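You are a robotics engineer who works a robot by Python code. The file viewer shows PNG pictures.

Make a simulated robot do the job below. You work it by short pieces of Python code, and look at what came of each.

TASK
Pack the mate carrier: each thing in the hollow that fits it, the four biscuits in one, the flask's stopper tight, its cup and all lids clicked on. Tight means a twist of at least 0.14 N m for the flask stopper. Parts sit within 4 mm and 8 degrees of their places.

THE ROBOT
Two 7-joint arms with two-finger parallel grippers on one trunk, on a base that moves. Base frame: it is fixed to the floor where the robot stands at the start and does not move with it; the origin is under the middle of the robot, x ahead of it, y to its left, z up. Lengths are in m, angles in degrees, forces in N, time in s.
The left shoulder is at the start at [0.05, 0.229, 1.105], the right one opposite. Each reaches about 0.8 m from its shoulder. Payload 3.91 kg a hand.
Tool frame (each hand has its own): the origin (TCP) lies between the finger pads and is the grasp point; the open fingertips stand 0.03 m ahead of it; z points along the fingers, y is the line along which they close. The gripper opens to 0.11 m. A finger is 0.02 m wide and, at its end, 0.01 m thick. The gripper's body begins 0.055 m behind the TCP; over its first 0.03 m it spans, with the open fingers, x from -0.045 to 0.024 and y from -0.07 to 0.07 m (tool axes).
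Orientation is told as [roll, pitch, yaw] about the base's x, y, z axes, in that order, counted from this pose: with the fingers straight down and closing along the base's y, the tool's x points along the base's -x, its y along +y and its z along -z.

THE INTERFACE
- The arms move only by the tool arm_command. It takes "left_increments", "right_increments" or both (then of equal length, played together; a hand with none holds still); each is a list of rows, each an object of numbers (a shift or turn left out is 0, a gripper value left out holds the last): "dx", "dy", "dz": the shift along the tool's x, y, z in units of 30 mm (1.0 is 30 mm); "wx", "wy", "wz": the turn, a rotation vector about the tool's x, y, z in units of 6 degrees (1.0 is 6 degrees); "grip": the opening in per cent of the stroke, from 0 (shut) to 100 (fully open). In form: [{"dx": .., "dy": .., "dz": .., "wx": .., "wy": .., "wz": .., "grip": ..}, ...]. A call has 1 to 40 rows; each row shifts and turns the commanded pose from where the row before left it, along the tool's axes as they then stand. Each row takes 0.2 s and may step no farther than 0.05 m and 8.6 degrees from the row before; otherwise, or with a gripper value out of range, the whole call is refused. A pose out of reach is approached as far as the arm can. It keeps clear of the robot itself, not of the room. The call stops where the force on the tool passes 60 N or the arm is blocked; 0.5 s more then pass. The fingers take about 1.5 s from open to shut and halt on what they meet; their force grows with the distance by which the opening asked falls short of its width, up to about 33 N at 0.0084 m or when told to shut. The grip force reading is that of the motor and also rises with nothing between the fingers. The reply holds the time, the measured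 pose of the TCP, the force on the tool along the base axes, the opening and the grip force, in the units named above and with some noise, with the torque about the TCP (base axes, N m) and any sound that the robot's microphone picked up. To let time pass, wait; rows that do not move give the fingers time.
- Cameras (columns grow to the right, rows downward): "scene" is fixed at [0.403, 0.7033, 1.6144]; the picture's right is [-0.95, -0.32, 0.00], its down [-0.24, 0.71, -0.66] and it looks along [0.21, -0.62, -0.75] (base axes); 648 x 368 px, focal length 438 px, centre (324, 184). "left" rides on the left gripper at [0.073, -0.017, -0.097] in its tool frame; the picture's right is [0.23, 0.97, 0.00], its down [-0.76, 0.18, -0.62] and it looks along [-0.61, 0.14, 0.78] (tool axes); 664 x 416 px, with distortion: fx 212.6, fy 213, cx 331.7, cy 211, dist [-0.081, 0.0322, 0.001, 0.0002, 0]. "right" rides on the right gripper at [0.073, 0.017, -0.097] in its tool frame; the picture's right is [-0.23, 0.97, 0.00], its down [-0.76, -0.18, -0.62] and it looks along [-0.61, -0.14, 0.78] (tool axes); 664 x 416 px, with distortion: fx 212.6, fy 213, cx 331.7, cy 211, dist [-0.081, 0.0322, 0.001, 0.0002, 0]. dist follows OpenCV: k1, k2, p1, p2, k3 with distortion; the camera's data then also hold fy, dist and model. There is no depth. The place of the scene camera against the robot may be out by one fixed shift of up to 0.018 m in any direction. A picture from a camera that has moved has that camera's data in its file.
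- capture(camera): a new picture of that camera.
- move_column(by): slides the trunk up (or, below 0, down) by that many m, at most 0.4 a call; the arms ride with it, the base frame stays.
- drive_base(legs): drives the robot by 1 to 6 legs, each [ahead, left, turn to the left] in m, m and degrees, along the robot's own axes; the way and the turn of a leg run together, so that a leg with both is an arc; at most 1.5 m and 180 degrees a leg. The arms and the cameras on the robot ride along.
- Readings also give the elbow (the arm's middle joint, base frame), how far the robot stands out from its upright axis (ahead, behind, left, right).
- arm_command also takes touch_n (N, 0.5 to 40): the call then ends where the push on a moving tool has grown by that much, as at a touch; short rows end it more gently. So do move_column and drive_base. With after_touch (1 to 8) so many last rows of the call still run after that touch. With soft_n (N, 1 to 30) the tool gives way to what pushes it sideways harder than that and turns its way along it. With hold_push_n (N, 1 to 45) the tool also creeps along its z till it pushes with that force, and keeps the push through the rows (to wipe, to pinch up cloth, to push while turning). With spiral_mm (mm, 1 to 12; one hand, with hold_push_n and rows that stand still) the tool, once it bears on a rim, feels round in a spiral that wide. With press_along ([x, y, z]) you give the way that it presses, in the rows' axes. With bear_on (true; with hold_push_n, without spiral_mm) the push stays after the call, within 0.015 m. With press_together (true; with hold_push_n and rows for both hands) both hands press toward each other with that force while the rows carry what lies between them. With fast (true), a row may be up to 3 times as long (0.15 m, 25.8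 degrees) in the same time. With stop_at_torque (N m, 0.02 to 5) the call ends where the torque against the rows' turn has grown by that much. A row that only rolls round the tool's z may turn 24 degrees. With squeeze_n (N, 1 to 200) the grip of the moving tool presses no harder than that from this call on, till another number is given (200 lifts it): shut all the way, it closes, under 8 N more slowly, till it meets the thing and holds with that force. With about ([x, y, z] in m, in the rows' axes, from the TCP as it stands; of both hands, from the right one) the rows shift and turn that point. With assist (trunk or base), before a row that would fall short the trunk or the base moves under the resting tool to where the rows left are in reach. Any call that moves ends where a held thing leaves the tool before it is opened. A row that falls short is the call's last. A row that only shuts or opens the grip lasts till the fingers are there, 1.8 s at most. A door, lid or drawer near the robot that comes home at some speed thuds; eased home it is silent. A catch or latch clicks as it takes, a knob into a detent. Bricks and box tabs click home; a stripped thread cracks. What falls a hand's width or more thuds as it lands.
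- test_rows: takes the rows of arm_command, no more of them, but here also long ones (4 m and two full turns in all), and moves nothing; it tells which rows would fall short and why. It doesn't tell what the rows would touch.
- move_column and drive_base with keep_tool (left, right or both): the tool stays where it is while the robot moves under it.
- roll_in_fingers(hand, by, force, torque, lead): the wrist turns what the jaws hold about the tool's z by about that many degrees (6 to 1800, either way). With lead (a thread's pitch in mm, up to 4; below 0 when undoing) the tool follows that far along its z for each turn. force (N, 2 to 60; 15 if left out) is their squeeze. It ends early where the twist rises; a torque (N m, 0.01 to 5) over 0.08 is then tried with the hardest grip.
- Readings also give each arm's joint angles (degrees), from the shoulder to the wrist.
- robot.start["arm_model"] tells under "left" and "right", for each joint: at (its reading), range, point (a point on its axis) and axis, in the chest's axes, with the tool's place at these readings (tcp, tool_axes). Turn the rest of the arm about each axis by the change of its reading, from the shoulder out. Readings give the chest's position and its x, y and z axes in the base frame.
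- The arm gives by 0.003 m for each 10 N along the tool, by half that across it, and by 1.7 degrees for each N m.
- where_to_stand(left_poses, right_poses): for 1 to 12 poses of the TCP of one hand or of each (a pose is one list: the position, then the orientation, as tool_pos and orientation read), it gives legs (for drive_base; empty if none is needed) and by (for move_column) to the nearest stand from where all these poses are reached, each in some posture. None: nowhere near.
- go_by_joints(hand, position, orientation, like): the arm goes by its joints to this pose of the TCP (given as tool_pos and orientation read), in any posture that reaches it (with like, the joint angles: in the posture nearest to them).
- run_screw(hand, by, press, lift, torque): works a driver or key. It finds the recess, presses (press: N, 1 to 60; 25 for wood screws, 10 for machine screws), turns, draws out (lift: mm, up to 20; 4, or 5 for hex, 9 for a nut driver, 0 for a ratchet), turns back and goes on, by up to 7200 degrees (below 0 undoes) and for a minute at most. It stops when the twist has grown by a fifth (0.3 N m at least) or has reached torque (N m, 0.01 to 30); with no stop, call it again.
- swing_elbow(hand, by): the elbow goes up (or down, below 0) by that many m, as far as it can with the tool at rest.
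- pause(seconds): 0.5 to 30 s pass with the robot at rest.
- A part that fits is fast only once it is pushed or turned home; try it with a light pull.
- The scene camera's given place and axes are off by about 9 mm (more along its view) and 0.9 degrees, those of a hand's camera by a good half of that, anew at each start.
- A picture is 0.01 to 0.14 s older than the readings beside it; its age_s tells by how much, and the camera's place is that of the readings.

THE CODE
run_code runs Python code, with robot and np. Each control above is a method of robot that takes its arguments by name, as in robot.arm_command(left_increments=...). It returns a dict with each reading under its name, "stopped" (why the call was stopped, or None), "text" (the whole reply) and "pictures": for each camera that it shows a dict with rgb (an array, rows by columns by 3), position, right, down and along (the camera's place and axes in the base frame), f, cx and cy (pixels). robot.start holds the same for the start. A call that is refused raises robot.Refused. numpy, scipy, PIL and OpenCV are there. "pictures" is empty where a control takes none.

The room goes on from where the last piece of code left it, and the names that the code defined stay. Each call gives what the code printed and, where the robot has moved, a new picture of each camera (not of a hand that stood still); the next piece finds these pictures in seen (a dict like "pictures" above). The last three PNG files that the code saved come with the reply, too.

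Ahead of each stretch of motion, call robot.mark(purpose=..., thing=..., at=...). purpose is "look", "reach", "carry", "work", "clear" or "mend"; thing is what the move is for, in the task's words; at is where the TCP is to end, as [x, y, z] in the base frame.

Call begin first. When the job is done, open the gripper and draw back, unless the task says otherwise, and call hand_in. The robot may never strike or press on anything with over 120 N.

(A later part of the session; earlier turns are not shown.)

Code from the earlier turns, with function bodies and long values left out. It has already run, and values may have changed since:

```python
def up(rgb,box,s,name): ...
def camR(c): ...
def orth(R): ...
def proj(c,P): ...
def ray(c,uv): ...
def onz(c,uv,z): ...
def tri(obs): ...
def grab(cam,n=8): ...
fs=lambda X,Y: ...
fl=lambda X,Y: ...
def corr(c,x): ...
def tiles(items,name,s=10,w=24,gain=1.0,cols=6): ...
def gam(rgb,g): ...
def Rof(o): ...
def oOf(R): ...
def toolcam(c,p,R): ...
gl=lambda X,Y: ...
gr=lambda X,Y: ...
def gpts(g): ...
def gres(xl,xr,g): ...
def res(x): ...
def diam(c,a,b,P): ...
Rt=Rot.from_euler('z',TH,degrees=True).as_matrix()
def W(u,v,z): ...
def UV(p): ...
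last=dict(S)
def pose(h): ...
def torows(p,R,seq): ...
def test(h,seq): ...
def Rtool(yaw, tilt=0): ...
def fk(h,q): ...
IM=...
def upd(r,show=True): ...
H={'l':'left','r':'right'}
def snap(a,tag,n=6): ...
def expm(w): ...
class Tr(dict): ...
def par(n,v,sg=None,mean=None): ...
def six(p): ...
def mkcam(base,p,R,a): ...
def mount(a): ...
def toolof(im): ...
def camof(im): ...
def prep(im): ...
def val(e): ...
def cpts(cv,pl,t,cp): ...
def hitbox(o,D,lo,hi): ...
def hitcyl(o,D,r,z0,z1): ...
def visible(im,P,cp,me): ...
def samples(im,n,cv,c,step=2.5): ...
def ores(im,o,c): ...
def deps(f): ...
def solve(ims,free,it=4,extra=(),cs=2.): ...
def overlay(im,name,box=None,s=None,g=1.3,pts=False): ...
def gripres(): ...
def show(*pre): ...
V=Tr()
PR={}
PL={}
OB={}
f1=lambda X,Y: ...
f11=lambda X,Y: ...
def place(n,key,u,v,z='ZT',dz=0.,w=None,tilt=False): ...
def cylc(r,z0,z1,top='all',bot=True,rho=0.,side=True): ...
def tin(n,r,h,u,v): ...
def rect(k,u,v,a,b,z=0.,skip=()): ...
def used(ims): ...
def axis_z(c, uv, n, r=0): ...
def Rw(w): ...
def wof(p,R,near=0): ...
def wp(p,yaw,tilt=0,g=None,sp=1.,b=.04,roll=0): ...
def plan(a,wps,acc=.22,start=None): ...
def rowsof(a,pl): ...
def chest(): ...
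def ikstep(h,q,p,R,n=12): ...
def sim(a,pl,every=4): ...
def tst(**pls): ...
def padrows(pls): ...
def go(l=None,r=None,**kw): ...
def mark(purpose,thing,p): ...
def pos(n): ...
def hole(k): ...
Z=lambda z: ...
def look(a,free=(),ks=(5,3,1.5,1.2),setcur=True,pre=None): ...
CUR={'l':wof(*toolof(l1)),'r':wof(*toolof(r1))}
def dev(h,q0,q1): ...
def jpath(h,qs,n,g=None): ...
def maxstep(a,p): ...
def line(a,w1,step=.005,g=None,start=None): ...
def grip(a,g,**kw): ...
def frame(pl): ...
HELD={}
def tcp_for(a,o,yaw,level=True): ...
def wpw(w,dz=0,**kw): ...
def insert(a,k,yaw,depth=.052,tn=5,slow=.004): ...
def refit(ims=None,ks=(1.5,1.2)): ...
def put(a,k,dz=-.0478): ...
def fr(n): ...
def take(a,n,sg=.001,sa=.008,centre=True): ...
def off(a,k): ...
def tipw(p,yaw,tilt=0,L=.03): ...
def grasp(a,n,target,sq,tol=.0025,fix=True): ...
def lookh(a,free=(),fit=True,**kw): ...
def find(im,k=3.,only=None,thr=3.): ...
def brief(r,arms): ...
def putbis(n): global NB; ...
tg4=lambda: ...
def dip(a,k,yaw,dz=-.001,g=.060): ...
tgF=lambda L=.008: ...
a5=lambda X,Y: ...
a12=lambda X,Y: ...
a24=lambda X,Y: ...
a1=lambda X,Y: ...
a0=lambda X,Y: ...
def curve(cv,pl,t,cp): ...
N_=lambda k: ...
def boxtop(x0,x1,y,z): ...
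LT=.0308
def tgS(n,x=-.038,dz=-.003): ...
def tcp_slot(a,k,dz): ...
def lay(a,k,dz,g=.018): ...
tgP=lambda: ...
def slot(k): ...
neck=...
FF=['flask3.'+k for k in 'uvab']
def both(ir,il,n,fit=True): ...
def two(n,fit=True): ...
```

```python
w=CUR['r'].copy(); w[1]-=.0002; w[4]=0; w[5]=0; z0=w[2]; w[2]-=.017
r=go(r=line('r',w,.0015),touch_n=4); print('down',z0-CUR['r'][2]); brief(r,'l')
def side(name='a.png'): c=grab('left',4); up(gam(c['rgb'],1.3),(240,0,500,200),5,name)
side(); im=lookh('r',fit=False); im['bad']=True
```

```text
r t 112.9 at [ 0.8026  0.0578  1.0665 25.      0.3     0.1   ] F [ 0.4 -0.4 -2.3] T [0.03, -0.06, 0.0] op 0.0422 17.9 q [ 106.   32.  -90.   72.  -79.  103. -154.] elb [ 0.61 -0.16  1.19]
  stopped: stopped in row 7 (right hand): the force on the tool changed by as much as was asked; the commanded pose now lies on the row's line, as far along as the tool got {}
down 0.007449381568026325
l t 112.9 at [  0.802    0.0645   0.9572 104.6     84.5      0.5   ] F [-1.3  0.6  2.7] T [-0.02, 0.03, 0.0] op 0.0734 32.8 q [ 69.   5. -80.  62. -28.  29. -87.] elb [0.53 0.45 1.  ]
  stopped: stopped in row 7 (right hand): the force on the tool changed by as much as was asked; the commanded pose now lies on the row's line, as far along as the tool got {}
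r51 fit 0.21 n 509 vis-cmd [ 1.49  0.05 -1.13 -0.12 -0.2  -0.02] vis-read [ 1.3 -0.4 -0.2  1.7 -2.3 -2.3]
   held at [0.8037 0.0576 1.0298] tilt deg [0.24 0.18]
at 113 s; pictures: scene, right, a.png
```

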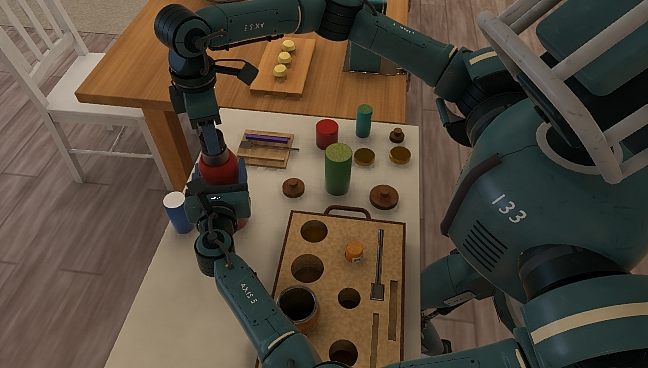

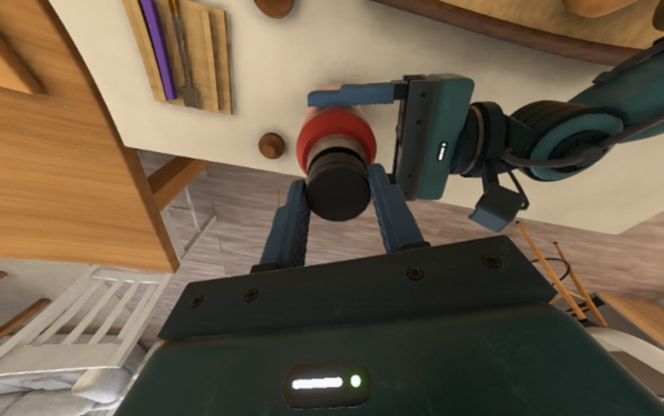

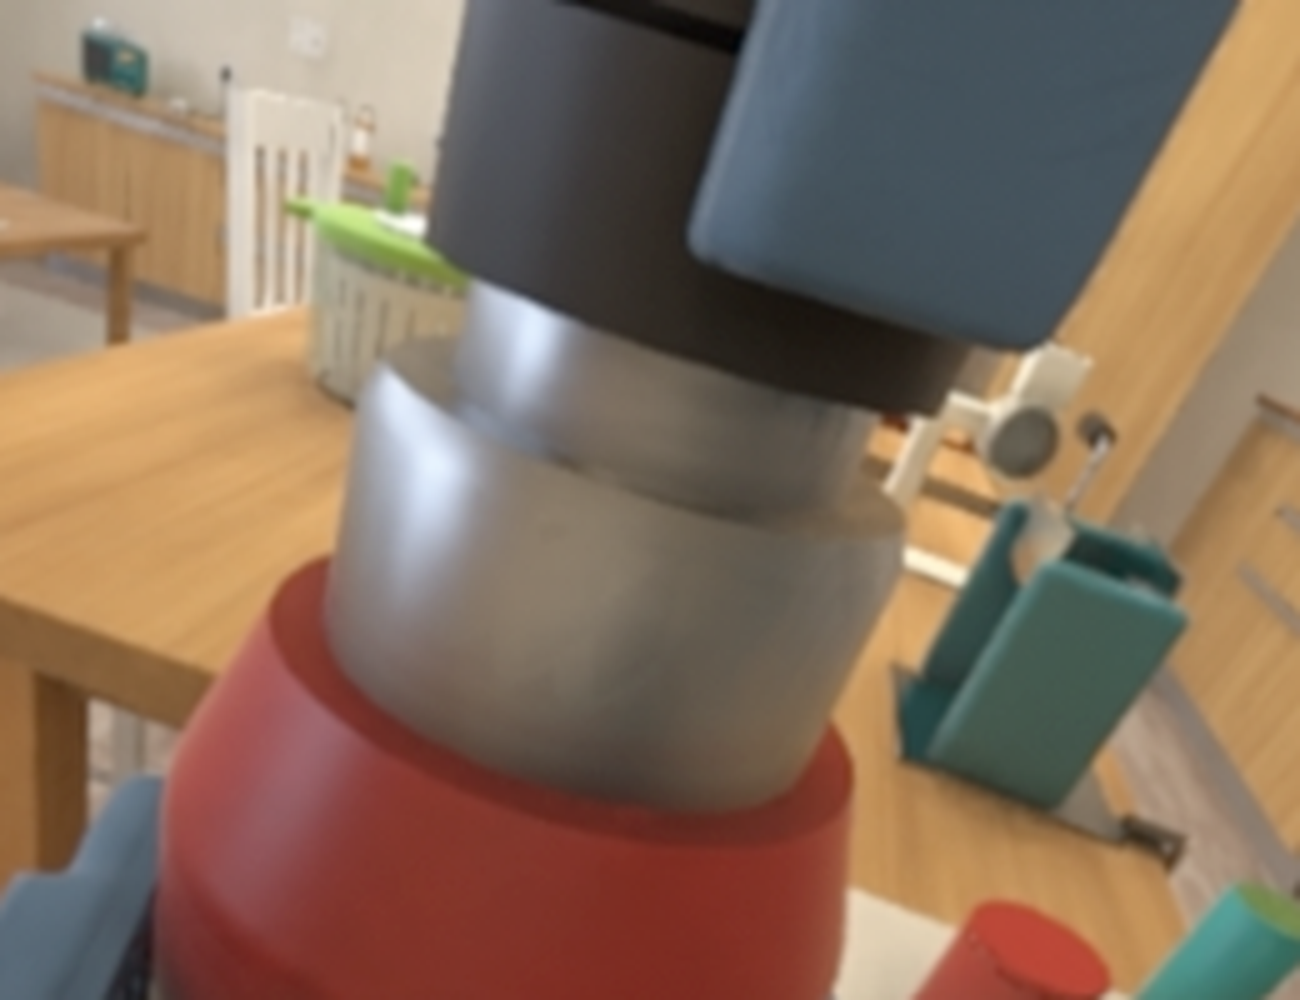

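```python
print(last["right joints allow a turn about the tool's z of"])
def raw(a,rows,**kw):
    r=upd(robot.arm_command(**{H[a]+'_increments':rows},**kw),False); q,R=pose(H[a]); CUR[a]=wof(Rt.T@q,Rt.T@R,CUR[a][3]-(r[H[a]+'_joint angles'][6]-J7[a])); J7[a]=r[H[a]+'_joint angles'][6]; brief(r,'rl'); return r
J7={'r':last['right_joint angles'][6],'l':last['left_joint angles'][6]}
rows=[{'wz':a/6} for a in [4,8]+[12]*16+[9]+[7]*14]; print(sum(r['wz'] for r in rows)*6)
t=robot.test_rows(right_increments=rows)['text']; print(t)
if 'short' not in t:
    mark('work','flask stopper',CUR['r'][:3]-Z(.003)); r=raw('r',rows,hold_push_n=4,stop_at_torque=.12); side()
```

```text
[330.0, -10.0]
311.0
every row is in reach
r t 120.0 at [   0.8033    0.0586    1.0621 -285.8       0.1      -0.    ] F [ 0.5 -1.3  3.9] T [0.05, -0.17, 0.04] op 0.0422 18.3 q [ 114.   32. -103.   73.  -71.   96.  156.] elb [ 0.6  -0.16  1.22]
l t 120.0 at [  0.8021   0.0647   0.9572 105.1     84.4      0.    ] F [-0.7  0.   0.1] T [-0.02, 0.05, -0.03] op 0.0734 33.1 q [ 69.   5. -80.  62. -28.  29. -87.] elb [0.53 0.45 1.  ]
at 120 s; pictures: scene, right, a.png
```

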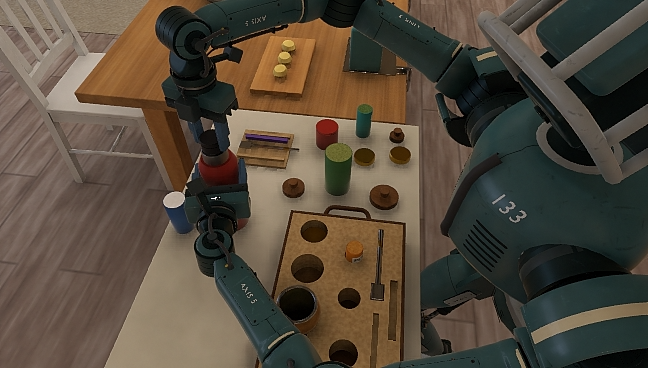

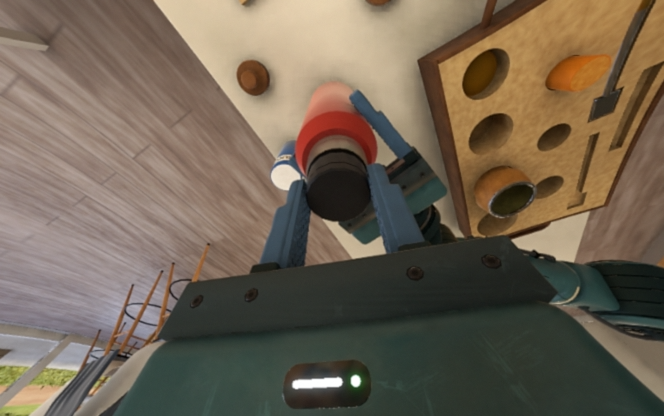

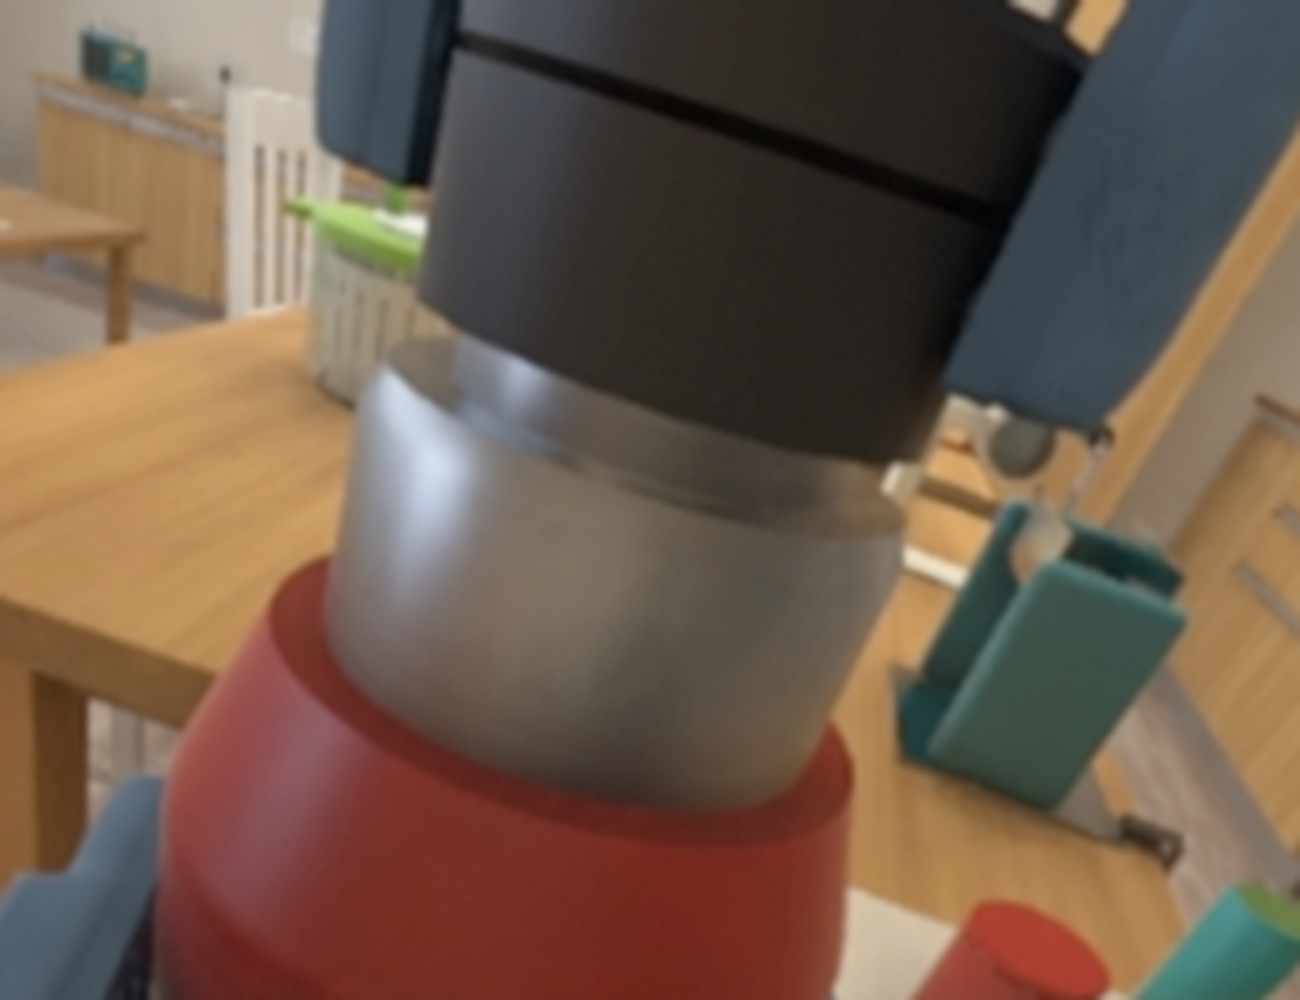

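```python
rows=[{'grip':50.}]+[{'wz':-a/6,'dz':-.0002/.03 if i<5 else 0} for i,a in enumerate([10,20]+[23]*8+[18,8])]+[{'dx':0.},{'grip':0.}]
r=raw('r',rows); print(last["right joints allow a turn about the tool's z of"])
if abs(r['right_opening']-.0422)<.002 and np.linalg.norm(r['right_contact_force'])<8:
    rows=[{'wz':a/6} for a in [3]+[7]*33]
    r=raw('r',rows,hold_push_n=4,stop_at_torque=.12); side()
```

```text
r t 124.3 at [  0.8024   0.0581   1.0628 -45.7      0.       0.2   ] F [0.3 0.4 0. ] T [0.02, 0.02, 0.01] op 0.0424 13.7 q [105.  32. -88.  73. -81. 103. -82.] elb [ 0.61 -0.16  1.18]
l t 124.3 at [  0.802    0.0641   0.9571 104.5     84.2      0.8   ] F [-0.6 -0.3  0. ] T [0.1, 0.04, -0.03] op 0.0734 33.4 q [ 69.   5. -80.  62. -28.  29. -87.] elb [0.53 0.45 1.  ]
[260.0, -90.0]
r t 131.5 at [   0.8029    0.0584    1.0601 -279.7       0.3       0.2   ] F [ 0.4 -2.9  3.6] T [0.01, -0.16, 0.04] op 0.0421 19.2 q [109.  32. -96.  73. -76.  99. 151.] elb [ 0.6  -0.16  1.2 ]
l t 131.5 at [  0.802    0.0662   0.9572 106.      84.7     -0.9   ] F [-0.3  2.  -0.6] T [-0.11, 0.04, -0.05] op 0.0734 33.3 q [ 69.   5. -80.  61. -27.  29. -87.] elb [0.53 0.45 1.  ]
at 132 s; pictures: scene, right, a.png
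```

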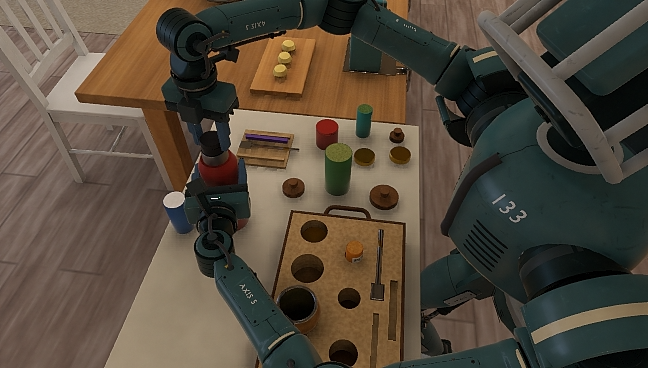

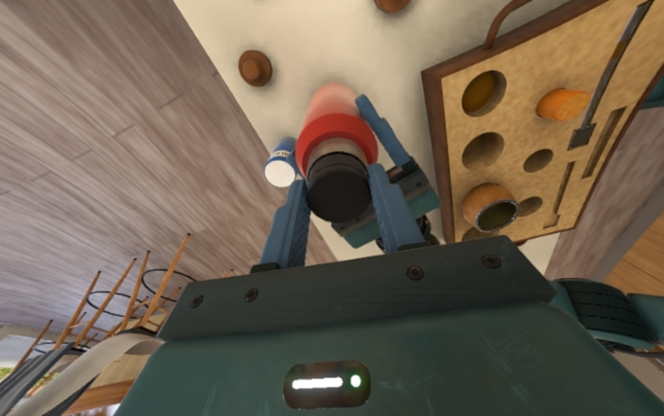

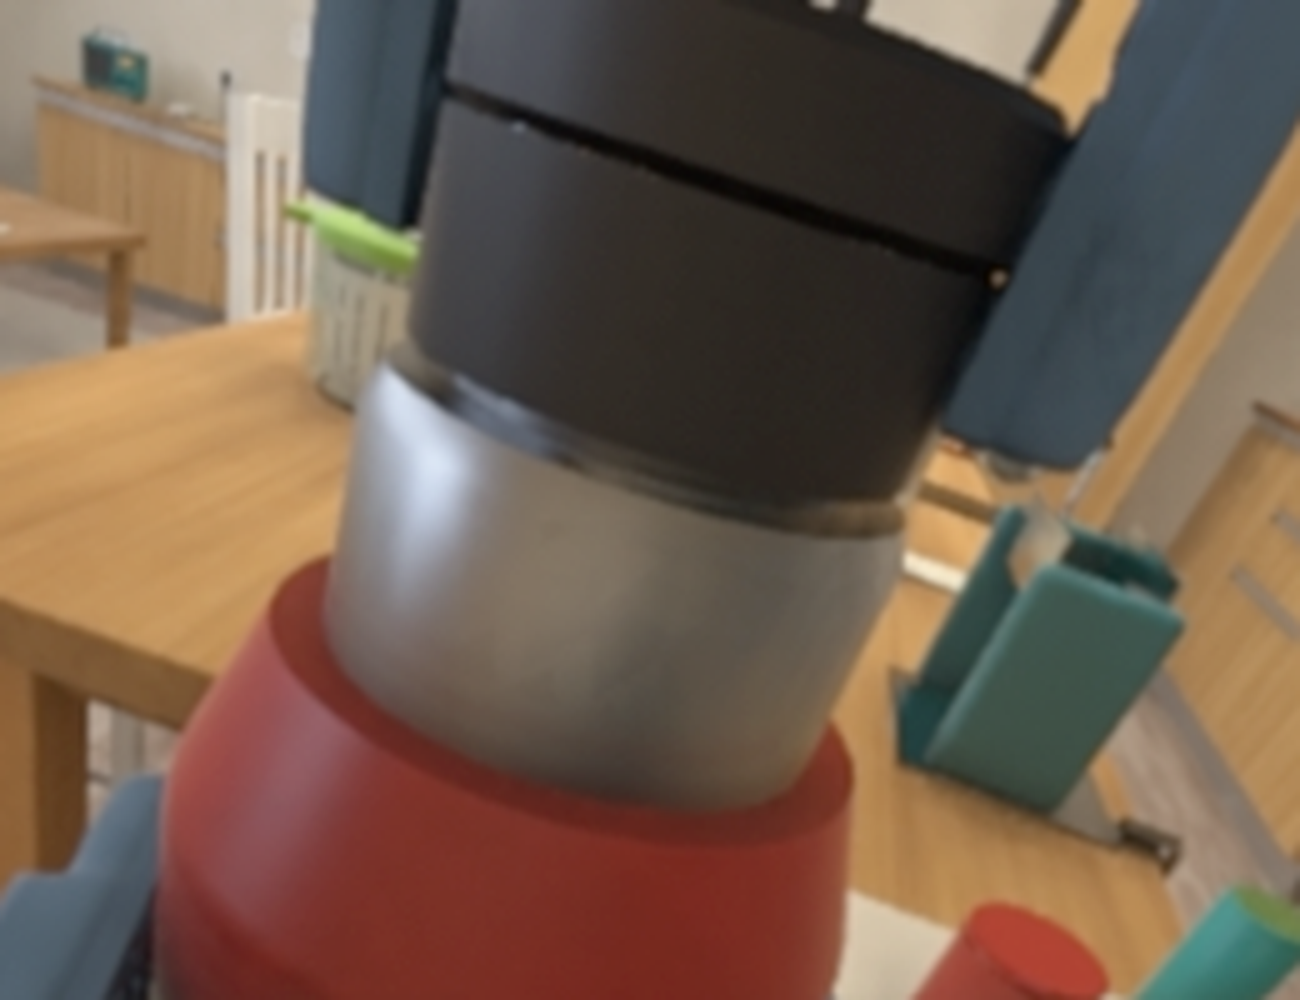

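```python
rows=[{'grip':50.}]+[{'wz':-a/6,'dz':-.0002/.03 if i<5 else 0} for i,a in enumerate([10,20]+[23]*7+[18,8])]+[{'dx':0.},{'grip':0.}]
r=raw('r',rows)
if abs(r['right_opening']-.0422)<.002 and np.linalg.norm(r['right_contact_force'])<8:
    rows=[{'wz':a/6} for a in [3]+[6]*33]
    r=raw('r',rows,hold_push_n=4,stop_at_torque=.16); side()
```

```text
r t 135.7 at [  0.8038   0.0592   1.0592 -62.9     -0.1      0.2   ] F [-0.   0.2  0.1] T [0.0, 0.02, -0.01] op 0.0416 19.4 q [103.  32. -85.  73. -83. 105. -65.] elb [ 0.61 -0.16  1.17]
l t 135.7 at [  0.8017   0.0652   0.957  104.9     84.3      0.3   ] F [-0.6 -0.3 -0. ] T [0.07, 0.03, 0.02] op 0.0734 32.8 q [ 69.   5. -80.  62. -28.  29. -87.] elb [0.53 0.45 1.  ]
r t 142.6 at [   0.8037    0.0583    1.0573 -240.1       0.       -0.    ] F [ 0.5 -0.3 -0.1] T [0.05, -0.01, -0.14] op 0.0416 19.6 q [105.  33. -89.  74. -80. 102. 112.] elb [ 0.61 -0.16  1.18]
l t 142.6 at [  0.8011   0.0661   0.9569 104.8     84.6      0.5   ] F [-0.4 -0.7 -0.4] T [-0.01, 0.0, 0.14] op 0.0734 32.9 q [ 69.   5. -80.  62. -28.  29. -87.] elb [0.53 0.45 1.  ]
  stopped: stopped in row 31 (right hand): the torque grew by the amount asked; the commanded pose is now the measured one {}
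at 143 s; pictures: scene, right, a.png
```

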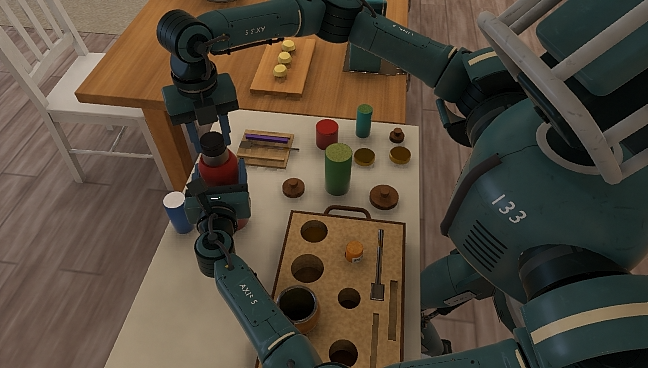

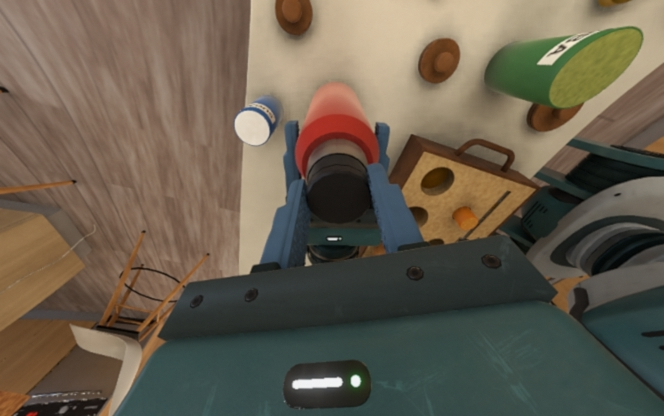

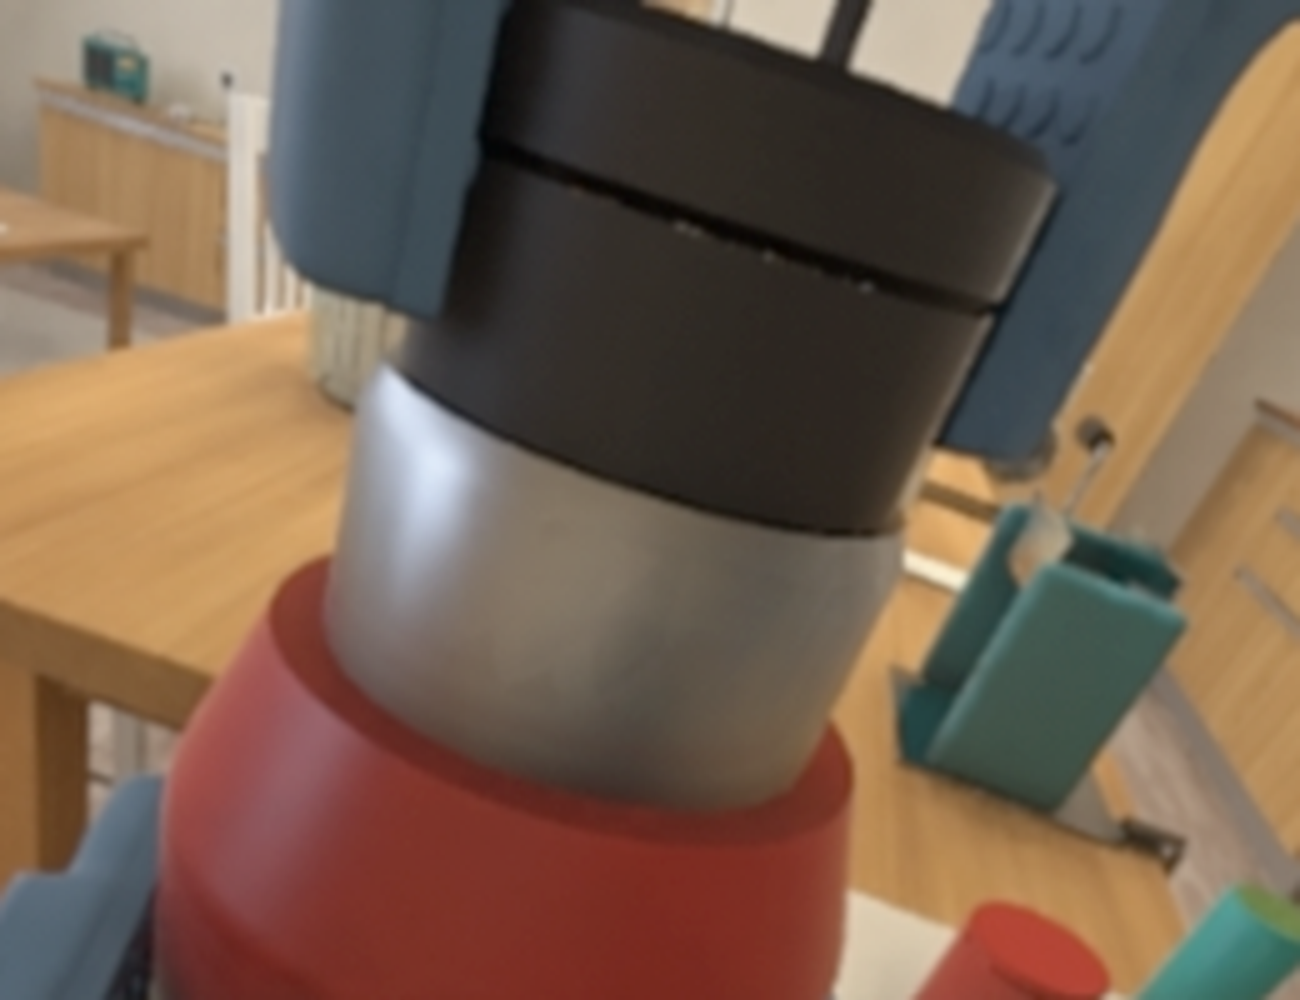

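```python
r=raw('r',[{'wz':1/6}]*4+[{'wz':0.}]*2)
```

```text
r t 143.8 at [   0.8033    0.0583    1.0573 -243.3      -0.1       0.1   ] F [-0.5 -0.3 -0.2] T [0.02, -0.01, 0.21] op 0.0416 18.7 q [105.  33. -89.  74. -80. 102. 115.] elb [ 0.61 -0.16  1.18]
l t 143.8 at [  0.8008   0.0661   0.9569 104.3     84.5      0.2   ] F [ 0.6  0.4 -0.1] T [0.04, 0.03, -0.23] op 0.0734 33.4 q [ 69.   5. -80.  61. -27.  30. -87.] elb [0.53 0.45 1.  ]
at 144 s; pictures: scene, right
```

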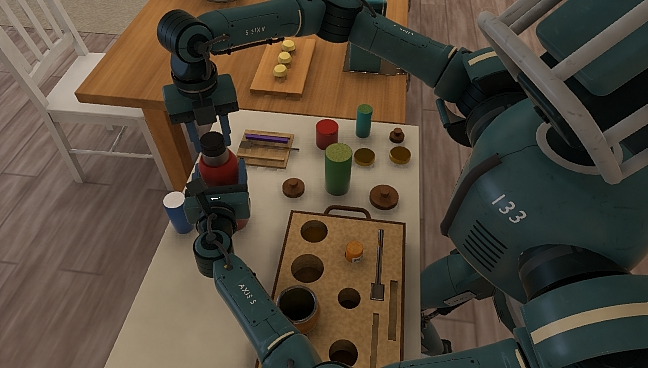

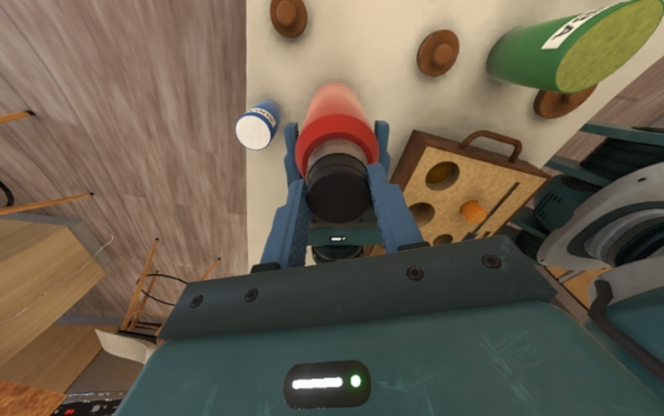

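```python
r=raw('r',[{'wz':1/6}]*2+[{'wz':0.}]*2); side()
```

```text
r t 144.7 at [   0.8032    0.0581    1.0573 -245.2       0.        0.2   ] F [-0.3 -0.6 -0.2] T [0.02, -0.02, 0.2] op 0.0416 19.0 q [105.  33. -89.  74. -80. 102. 117.] elb [ 0.61 -0.16  1.18]
l t 144.7 at [  0.8008   0.066    0.9569 104.2     84.5      0.3   ] F [ 0.7  0.3 -0. ] T [0.03, 0.02, -0.19] op 0.0734 33.3 q [ 69.   5. -80.  61. -27.  30. -87.] elb [0.53 0.45 1.  ]
at 145 s; pictures: scene, a.png
```

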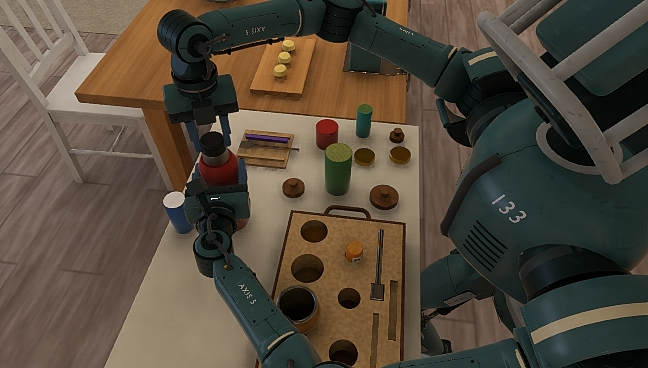

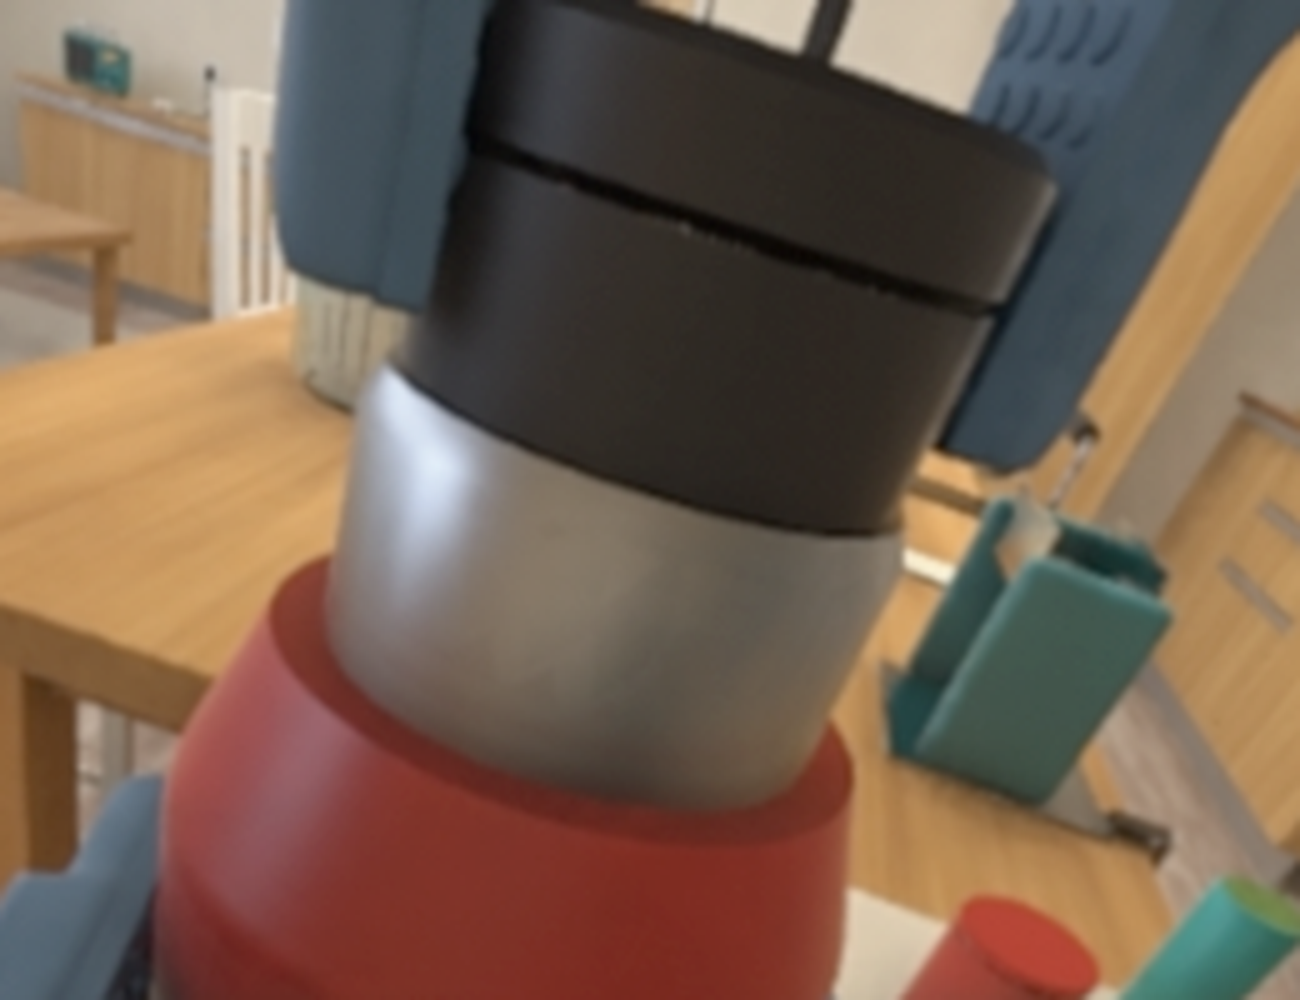

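```python
r=raw('r',[{'wz':2/6}]*5+[{'wz':0.}]*2); side()
```

```text
r t 146.3 at [   0.8038    0.0575    1.0578 -254.9       0.1       0.1   ] F [-1.9 -1.5  0.4] T [-0.04, 0.04, 0.38] op 0.0417 19.5 q [105.  33. -89.  74. -80. 102. 127.] elb [ 0.61 -0.16  1.18]
l t 146.3 at [  0.8006   0.0664   0.9569 104.7     84.7     -0.7   ] F [1.7 0.7 0.1] T [-0.02, 0.02, -0.39] op 0.0734 32.9 q [ 69.   4. -80.  61. -27.  31. -88.] elb [0.53 0.45 1.  ]
at 146 s; pictures: scene, right, a.png
```

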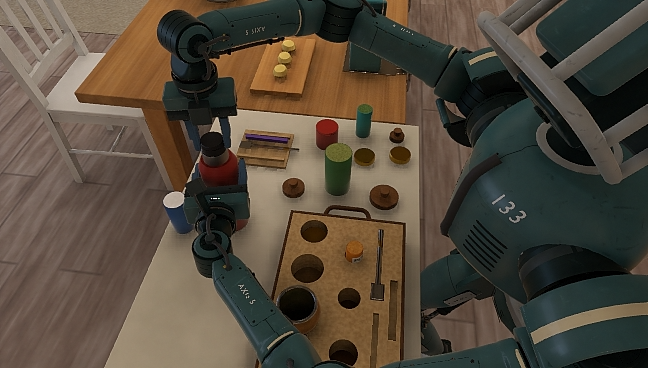

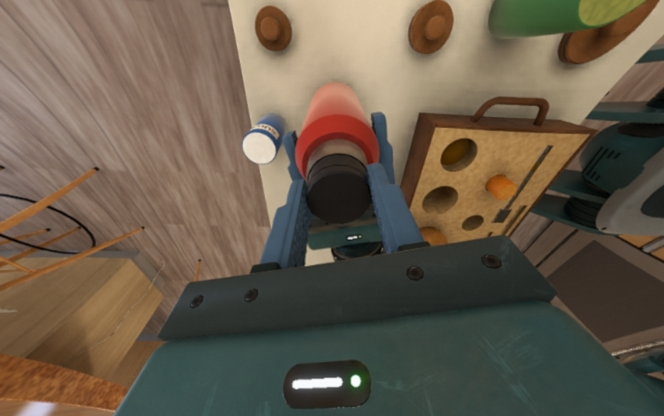

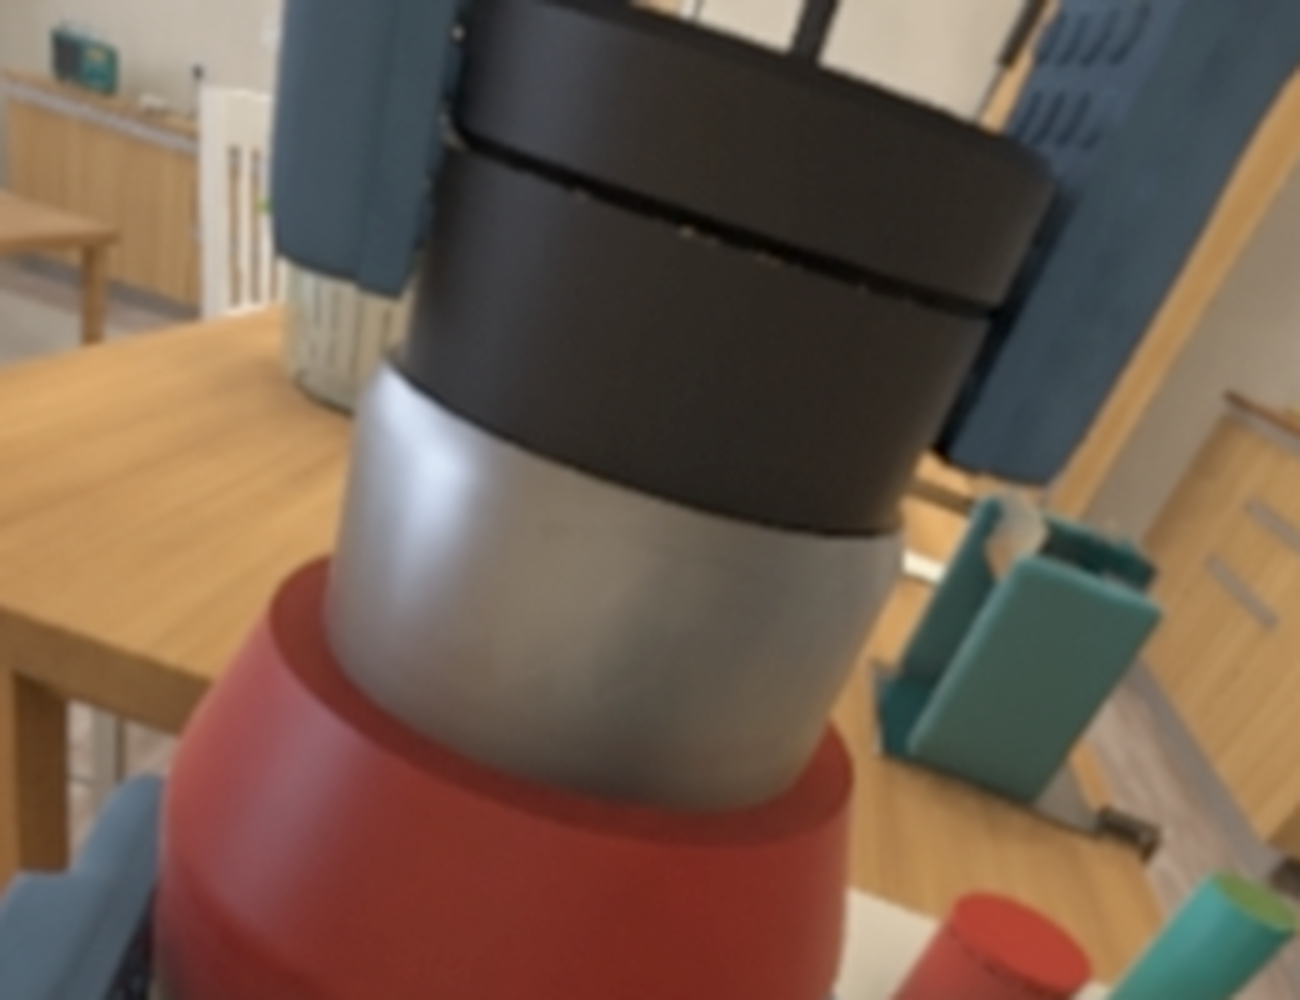

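```python
mark('clear','flask stopper',CUR['r'][:3]+Z(.05)); grip('r',.066); HELD.pop('r')
tgC=lambda:tipw(pos('cup')+Z(V['cup.h']-.026),-140,0,LT)
wg=tgC()
p=plan('r',[wpw(CUR['r'],.025,b=0,sp=.25),wpw(CUR['r'],.05,b=.012,sp=.5),wp([.73,-.06,1.09],-205,g=.08,b=.06),wpw(wg,.11,g=.08,b=.04),wpw(wg,.035,sp=.45)])
sim('r',p)
if tst(r=p):
    mark('reach','flask cup',wg); go(r=p); im=look('r',free=fr('cup')); overlay(im,'a.png')
```

```text
r t 147.1 at [   0.8044    0.0591    1.0569 -255.4       0.        0.1   ] F [-0.5 -0.8  0. ] T [0.01, 0.01, -0.02] op 0.0656 0.1 q [105.  32. -89.  73. -80. 102. 127.] elb [ 0.61 -0.16  1.18]
r 3 [   0.803    0.056    1.104 -254.116    0.098    0.098] q [109.  30. -88.  69. -78. 107. 124.] elbow [ 0.6  -0.15  1.2 ] err 0.000
r 7 [   0.764   -0.006    1.098 -228.108    0.046    0.046] q [109.  44. -86.  84. -78. 109. 101.] elbow [ 0.58 -0.22  1.19] err 0.000
r 11 [   0.718   -0.078    1.074 -197.436    0.003    0.003] q [107.  60. -84.  99. -78. 109.  69.] elbow [ 0.53 -0.29  1.16] err 0.000
r 15 [   0.67    -0.149    1.02  -166.764    0.       0.   ] q [102.  78. -84. 112. -81. 105.  32.] elbow [ 0.45 -0.34  1.13] err 0.000
r 19 [   0.633   -0.203    0.967 -143.247    0.       0.   ] q [ 97.  93. -88. 119. -86.  99.  -1.] elbow [ 0.38 -0.36  1.11] err 0.000
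r 23 [   0.627   -0.211    0.901 -140.       0.       0.   ] q [ 91.  95. -95. 120. -92.  87.  -6.] elbow [ 0.37 -0.36  1.11] err 0.000
r 24 [   0.627   -0.211    0.896 -140.       0.       0.   ] q [ 91.  95. -95. 119. -92.  86.  -5.] elbow [ 0.37 -0.36  1.11] err 0.000
test: [25] every row is in reach
r t 152.5 at [   0.624    -0.2075    0.8937 -140.5      -0.1       0.2   ] F [ 0.3 -0.3 -1.4] T [-0.02, 0.01, 0.0] op 0.0797 0.0 q [ 92.  95. -97. 120. -93.  86.  -4.] elb [ 0.37 -0.36  1.11]
r52 fit 0.34 n 512 vis-cmd [-2.73  2.71 -2.64 -0.78 -0.34  0.27] vis-read [ 0.7  0.1  0.1 -0.4  4.5 -3.1]
   cup.u=627.7(+0.4)  cup.v=-211.0(+0.1)
at 153 s; pictures: scene, right, a.png
```

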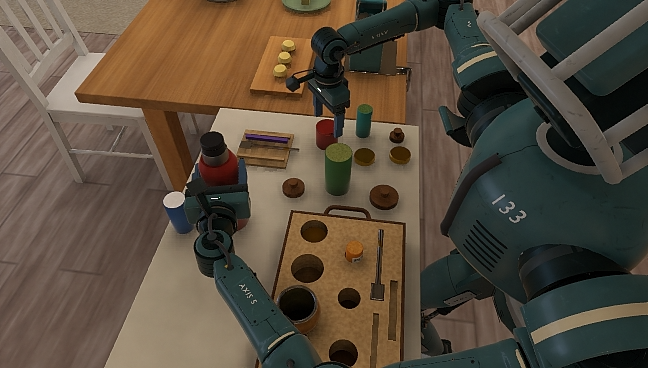

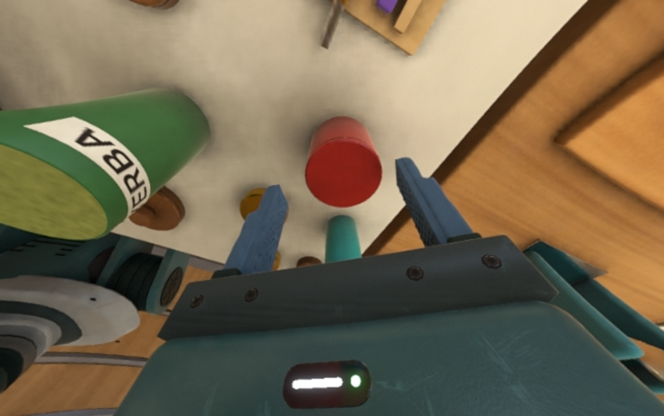

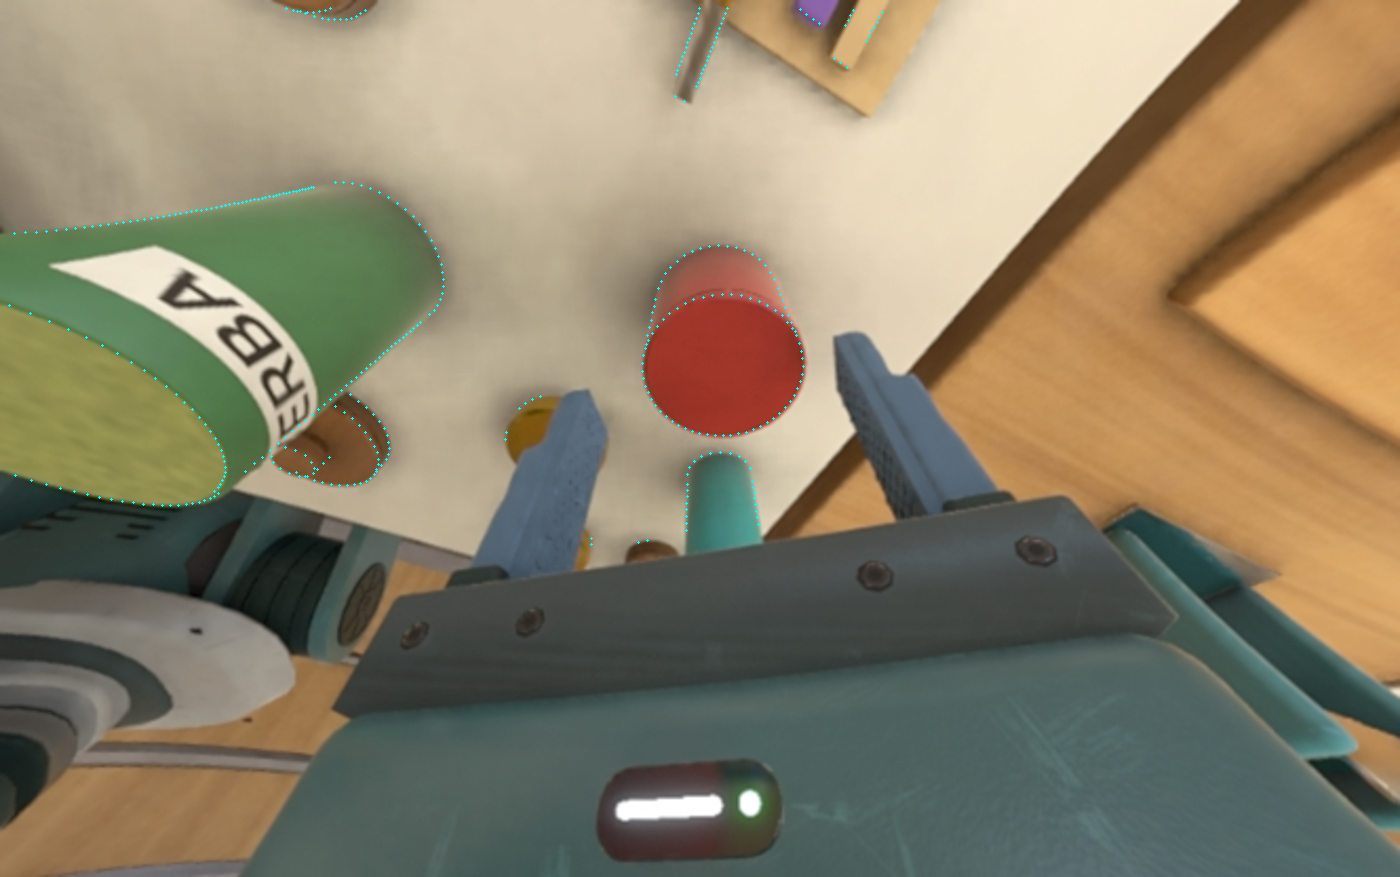

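```python
for im in IM:
    if im['tag'] in ('r47',): im['bad']=True
    if im['pl']['flask']['u']!='flask.u' and not im.get('bad'): im['skip']=list(im.get('skip',[]))+['flask']
refit(ks=(2.5,1.5,1.2)); show('cup','r.','Z','r52')
if grasp('r','cup',tgC,200):
    w=tcp_for('r',neck(.245)+Z(.008),-20,level=False); print(w)
    p=plan('r',[wpw(CUR['r'],.13,b=.04,sp=.7),wp([.725,-.085,w[2]+.03],-75,b=.05),wpw(w,.03,b=.025,sp=.8),wpw(w,sp=.25)])
    sim('r',p)
    if tst(r=p):
        mark('carry','flask cup',w[:3]-Z(.054)); go(r=p); d=two('cup')
```

```text
l shift [0. 0. 0. 0. 0. 0.]
r shift [-0.25  0.24 -0.07  0.04  0.03 -0.04]
refit 0.13025315911885352
cup.r=27.7(0.0)  cup.h=56.0(0.1)  cup.u=627.4(0.3)  cup.v=-210.8(0.3)
r.cx=38.3(63.9)  r.cy=-439.2(106.5)  r.f=-2.8(0.5)  r.m0=-3.9(0.1)  r.m1=-1.5(0.3)  r.m2=-3.8(0.4)  r.m3=0.0(0.7)  r.m4=-2.6(0.6)  r.m5=3.4(0.5)
ZT=800.0(0.5)  ZC=857.2(0.5)
r52.d0=0.4(0.4)  r52.d1=0.4(0.3)  r52.d2=-0.0(0.2)  r52.d3=-0.6(0.7)  r52.d4=3.7(0.7)  r52.d5=-2.4(0.5)
r t 154.8 at [   0.6266   -0.2123    0.862  -140.1       0.3      -0.3   ] F [-0.2 -0.3 -0.5] T [0.0, 0.03, -0.02] op 0.0797 0.0 q [ 88.  94. -99. 119. -96.  80.  -5.] elb [ 0.37 -0.36  1.11]
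r53 fit 0.37 n 463 vis-cmd [-0.06 -0.64  1.58 -0.27  0.04 -0.12] vis-read [ 1.   0.4  0.7 -1.   4.  -2.3]
   cup.u=627.8(+0.6)  cup.v=-210.9(+0.3)
   to go mm [ 0.5  0.6 -1.6]
r t 156.0 at [   0.6265   -0.2122    0.8619 -140.        0.3      -0.2   ] F [-0.3  0.1  0.1] T [0.02, -0.01, -0.01] op 0.0557 32.4 q [ 88.  94. -99. 119. -96.  80.  -5.] elb [ 0.37 -0.36  1.11]
r54 fit 0.34 n 445 vis-cmd [-0.06  0.08  0.03  0.02  0.   -0.04] vis-read [ 1.1  0.3  0.8 -2.   3.  -2.8]
   cupH54.u=0.9(+0.2)  cupH54.v=0.6(+0.2)  cupH54.z=-62.1(+0.2)  cupH54.a=4.2(+4.2)  cupH54.b=-21.2(-21.2)
   held at [ 0.6281 -0.2107  0.8003] tilt deg [-1.24 -0.21]
[  0.8051   0.0569   1.1151 -20.       0.0354  -0.1171]
r 3 [   0.627   -0.211    0.94  -140.252    0.037   -0.154] q [ 95.  95. -91. 120. -88.  94.  -5.] elbow [ 0.37 -0.36  1.11] err 0.000
r 7 [   0.656   -0.174    1.037 -121.122    0.026   -0.109] q [103.  82. -82. 113. -80. 109. -17.] elbow [ 0.43 -0.35  1.13] err 0.000
r 11 [  0.702  -0.115   1.109 -90.548   0.009  -0.037] q [113.  65. -84.  99. -75. 114. -42.] elbow [ 0.5  -0.3   1.17] err 0.000
r 15 [  0.742  -0.055   1.144 -63.604   0.008  -0.026] q [116.  50. -86.  85. -74. 115. -67.] elbow [ 0.55 -0.25  1.2 ] err 0.000
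r 19 [  0.777   0.008   1.145 -39.145   0.023  -0.076] q [113.  38. -85.  74. -77. 113. -91.] elbow [ 0.58 -0.19  1.21] err 0.000
r 23 [  0.802   0.051   1.139 -22.114   0.034  -0.113] q [ 111.   29.  -85.   64.  -79.  112. -110.] elbow [ 0.6  -0.14  1.21] err 0.000
r 26 [  0.805   0.057   1.115 -20.      0.035  -0.117] q [ 109.   29.  -85.   66.  -80.  109. -111.] elbow [ 0.61 -0.14  1.2 ] err 0.000
test: [27] every row is in reach
r t 161.8 at [  0.8027   0.0566   1.1144 -20.      -0.2     -0.4   ] F [ 0.6 -0.4 -0.4] T [-0.01, -0.01, -0.02] op 0.0557 33.4 q [ 115.   30.  -96.   67.  -72.  104. -112.] elb [ 0.6  -0.15  1.23]
r55 fit 0.29 n 534 vis-cmd [-1.15 -0.5  -0.33  0.01 -0.31 -0.26] vis-read [ 0.8 -0.3 -0.1 -1.2 -0.6 -0.7]
   held at [0.8034 0.057  1.0527] tilt deg [ 0.43 -1.07]
l56 fit 0.28 n 360 vis-cmd [ 0.13 -0.05 -0.1   0.13  0.07 -0.46] vis-read [ 0.6 -1.1 -0.9  3.3  0.5 -1.6]
flask3.u=803.8(0.2)  flask3.v=58.1(0.3)  flask3.a=-2.3(1.2)  flask3.b=4.8(0.8)
cupH54.u=1.0(0.2)  cupH54.v=0.4(0.2)  cupH54.z=-62.1(0.1)  cupH54.a=-3.7(2.2)  cupH54.b=1.7(2.6)
fit 0.29869208119866086 off [-1.7668 -0.7176 19.5286] tilt [-1.0482 -0.4082]
at 162 s; pictures: scene, right, a.png, b.png
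```

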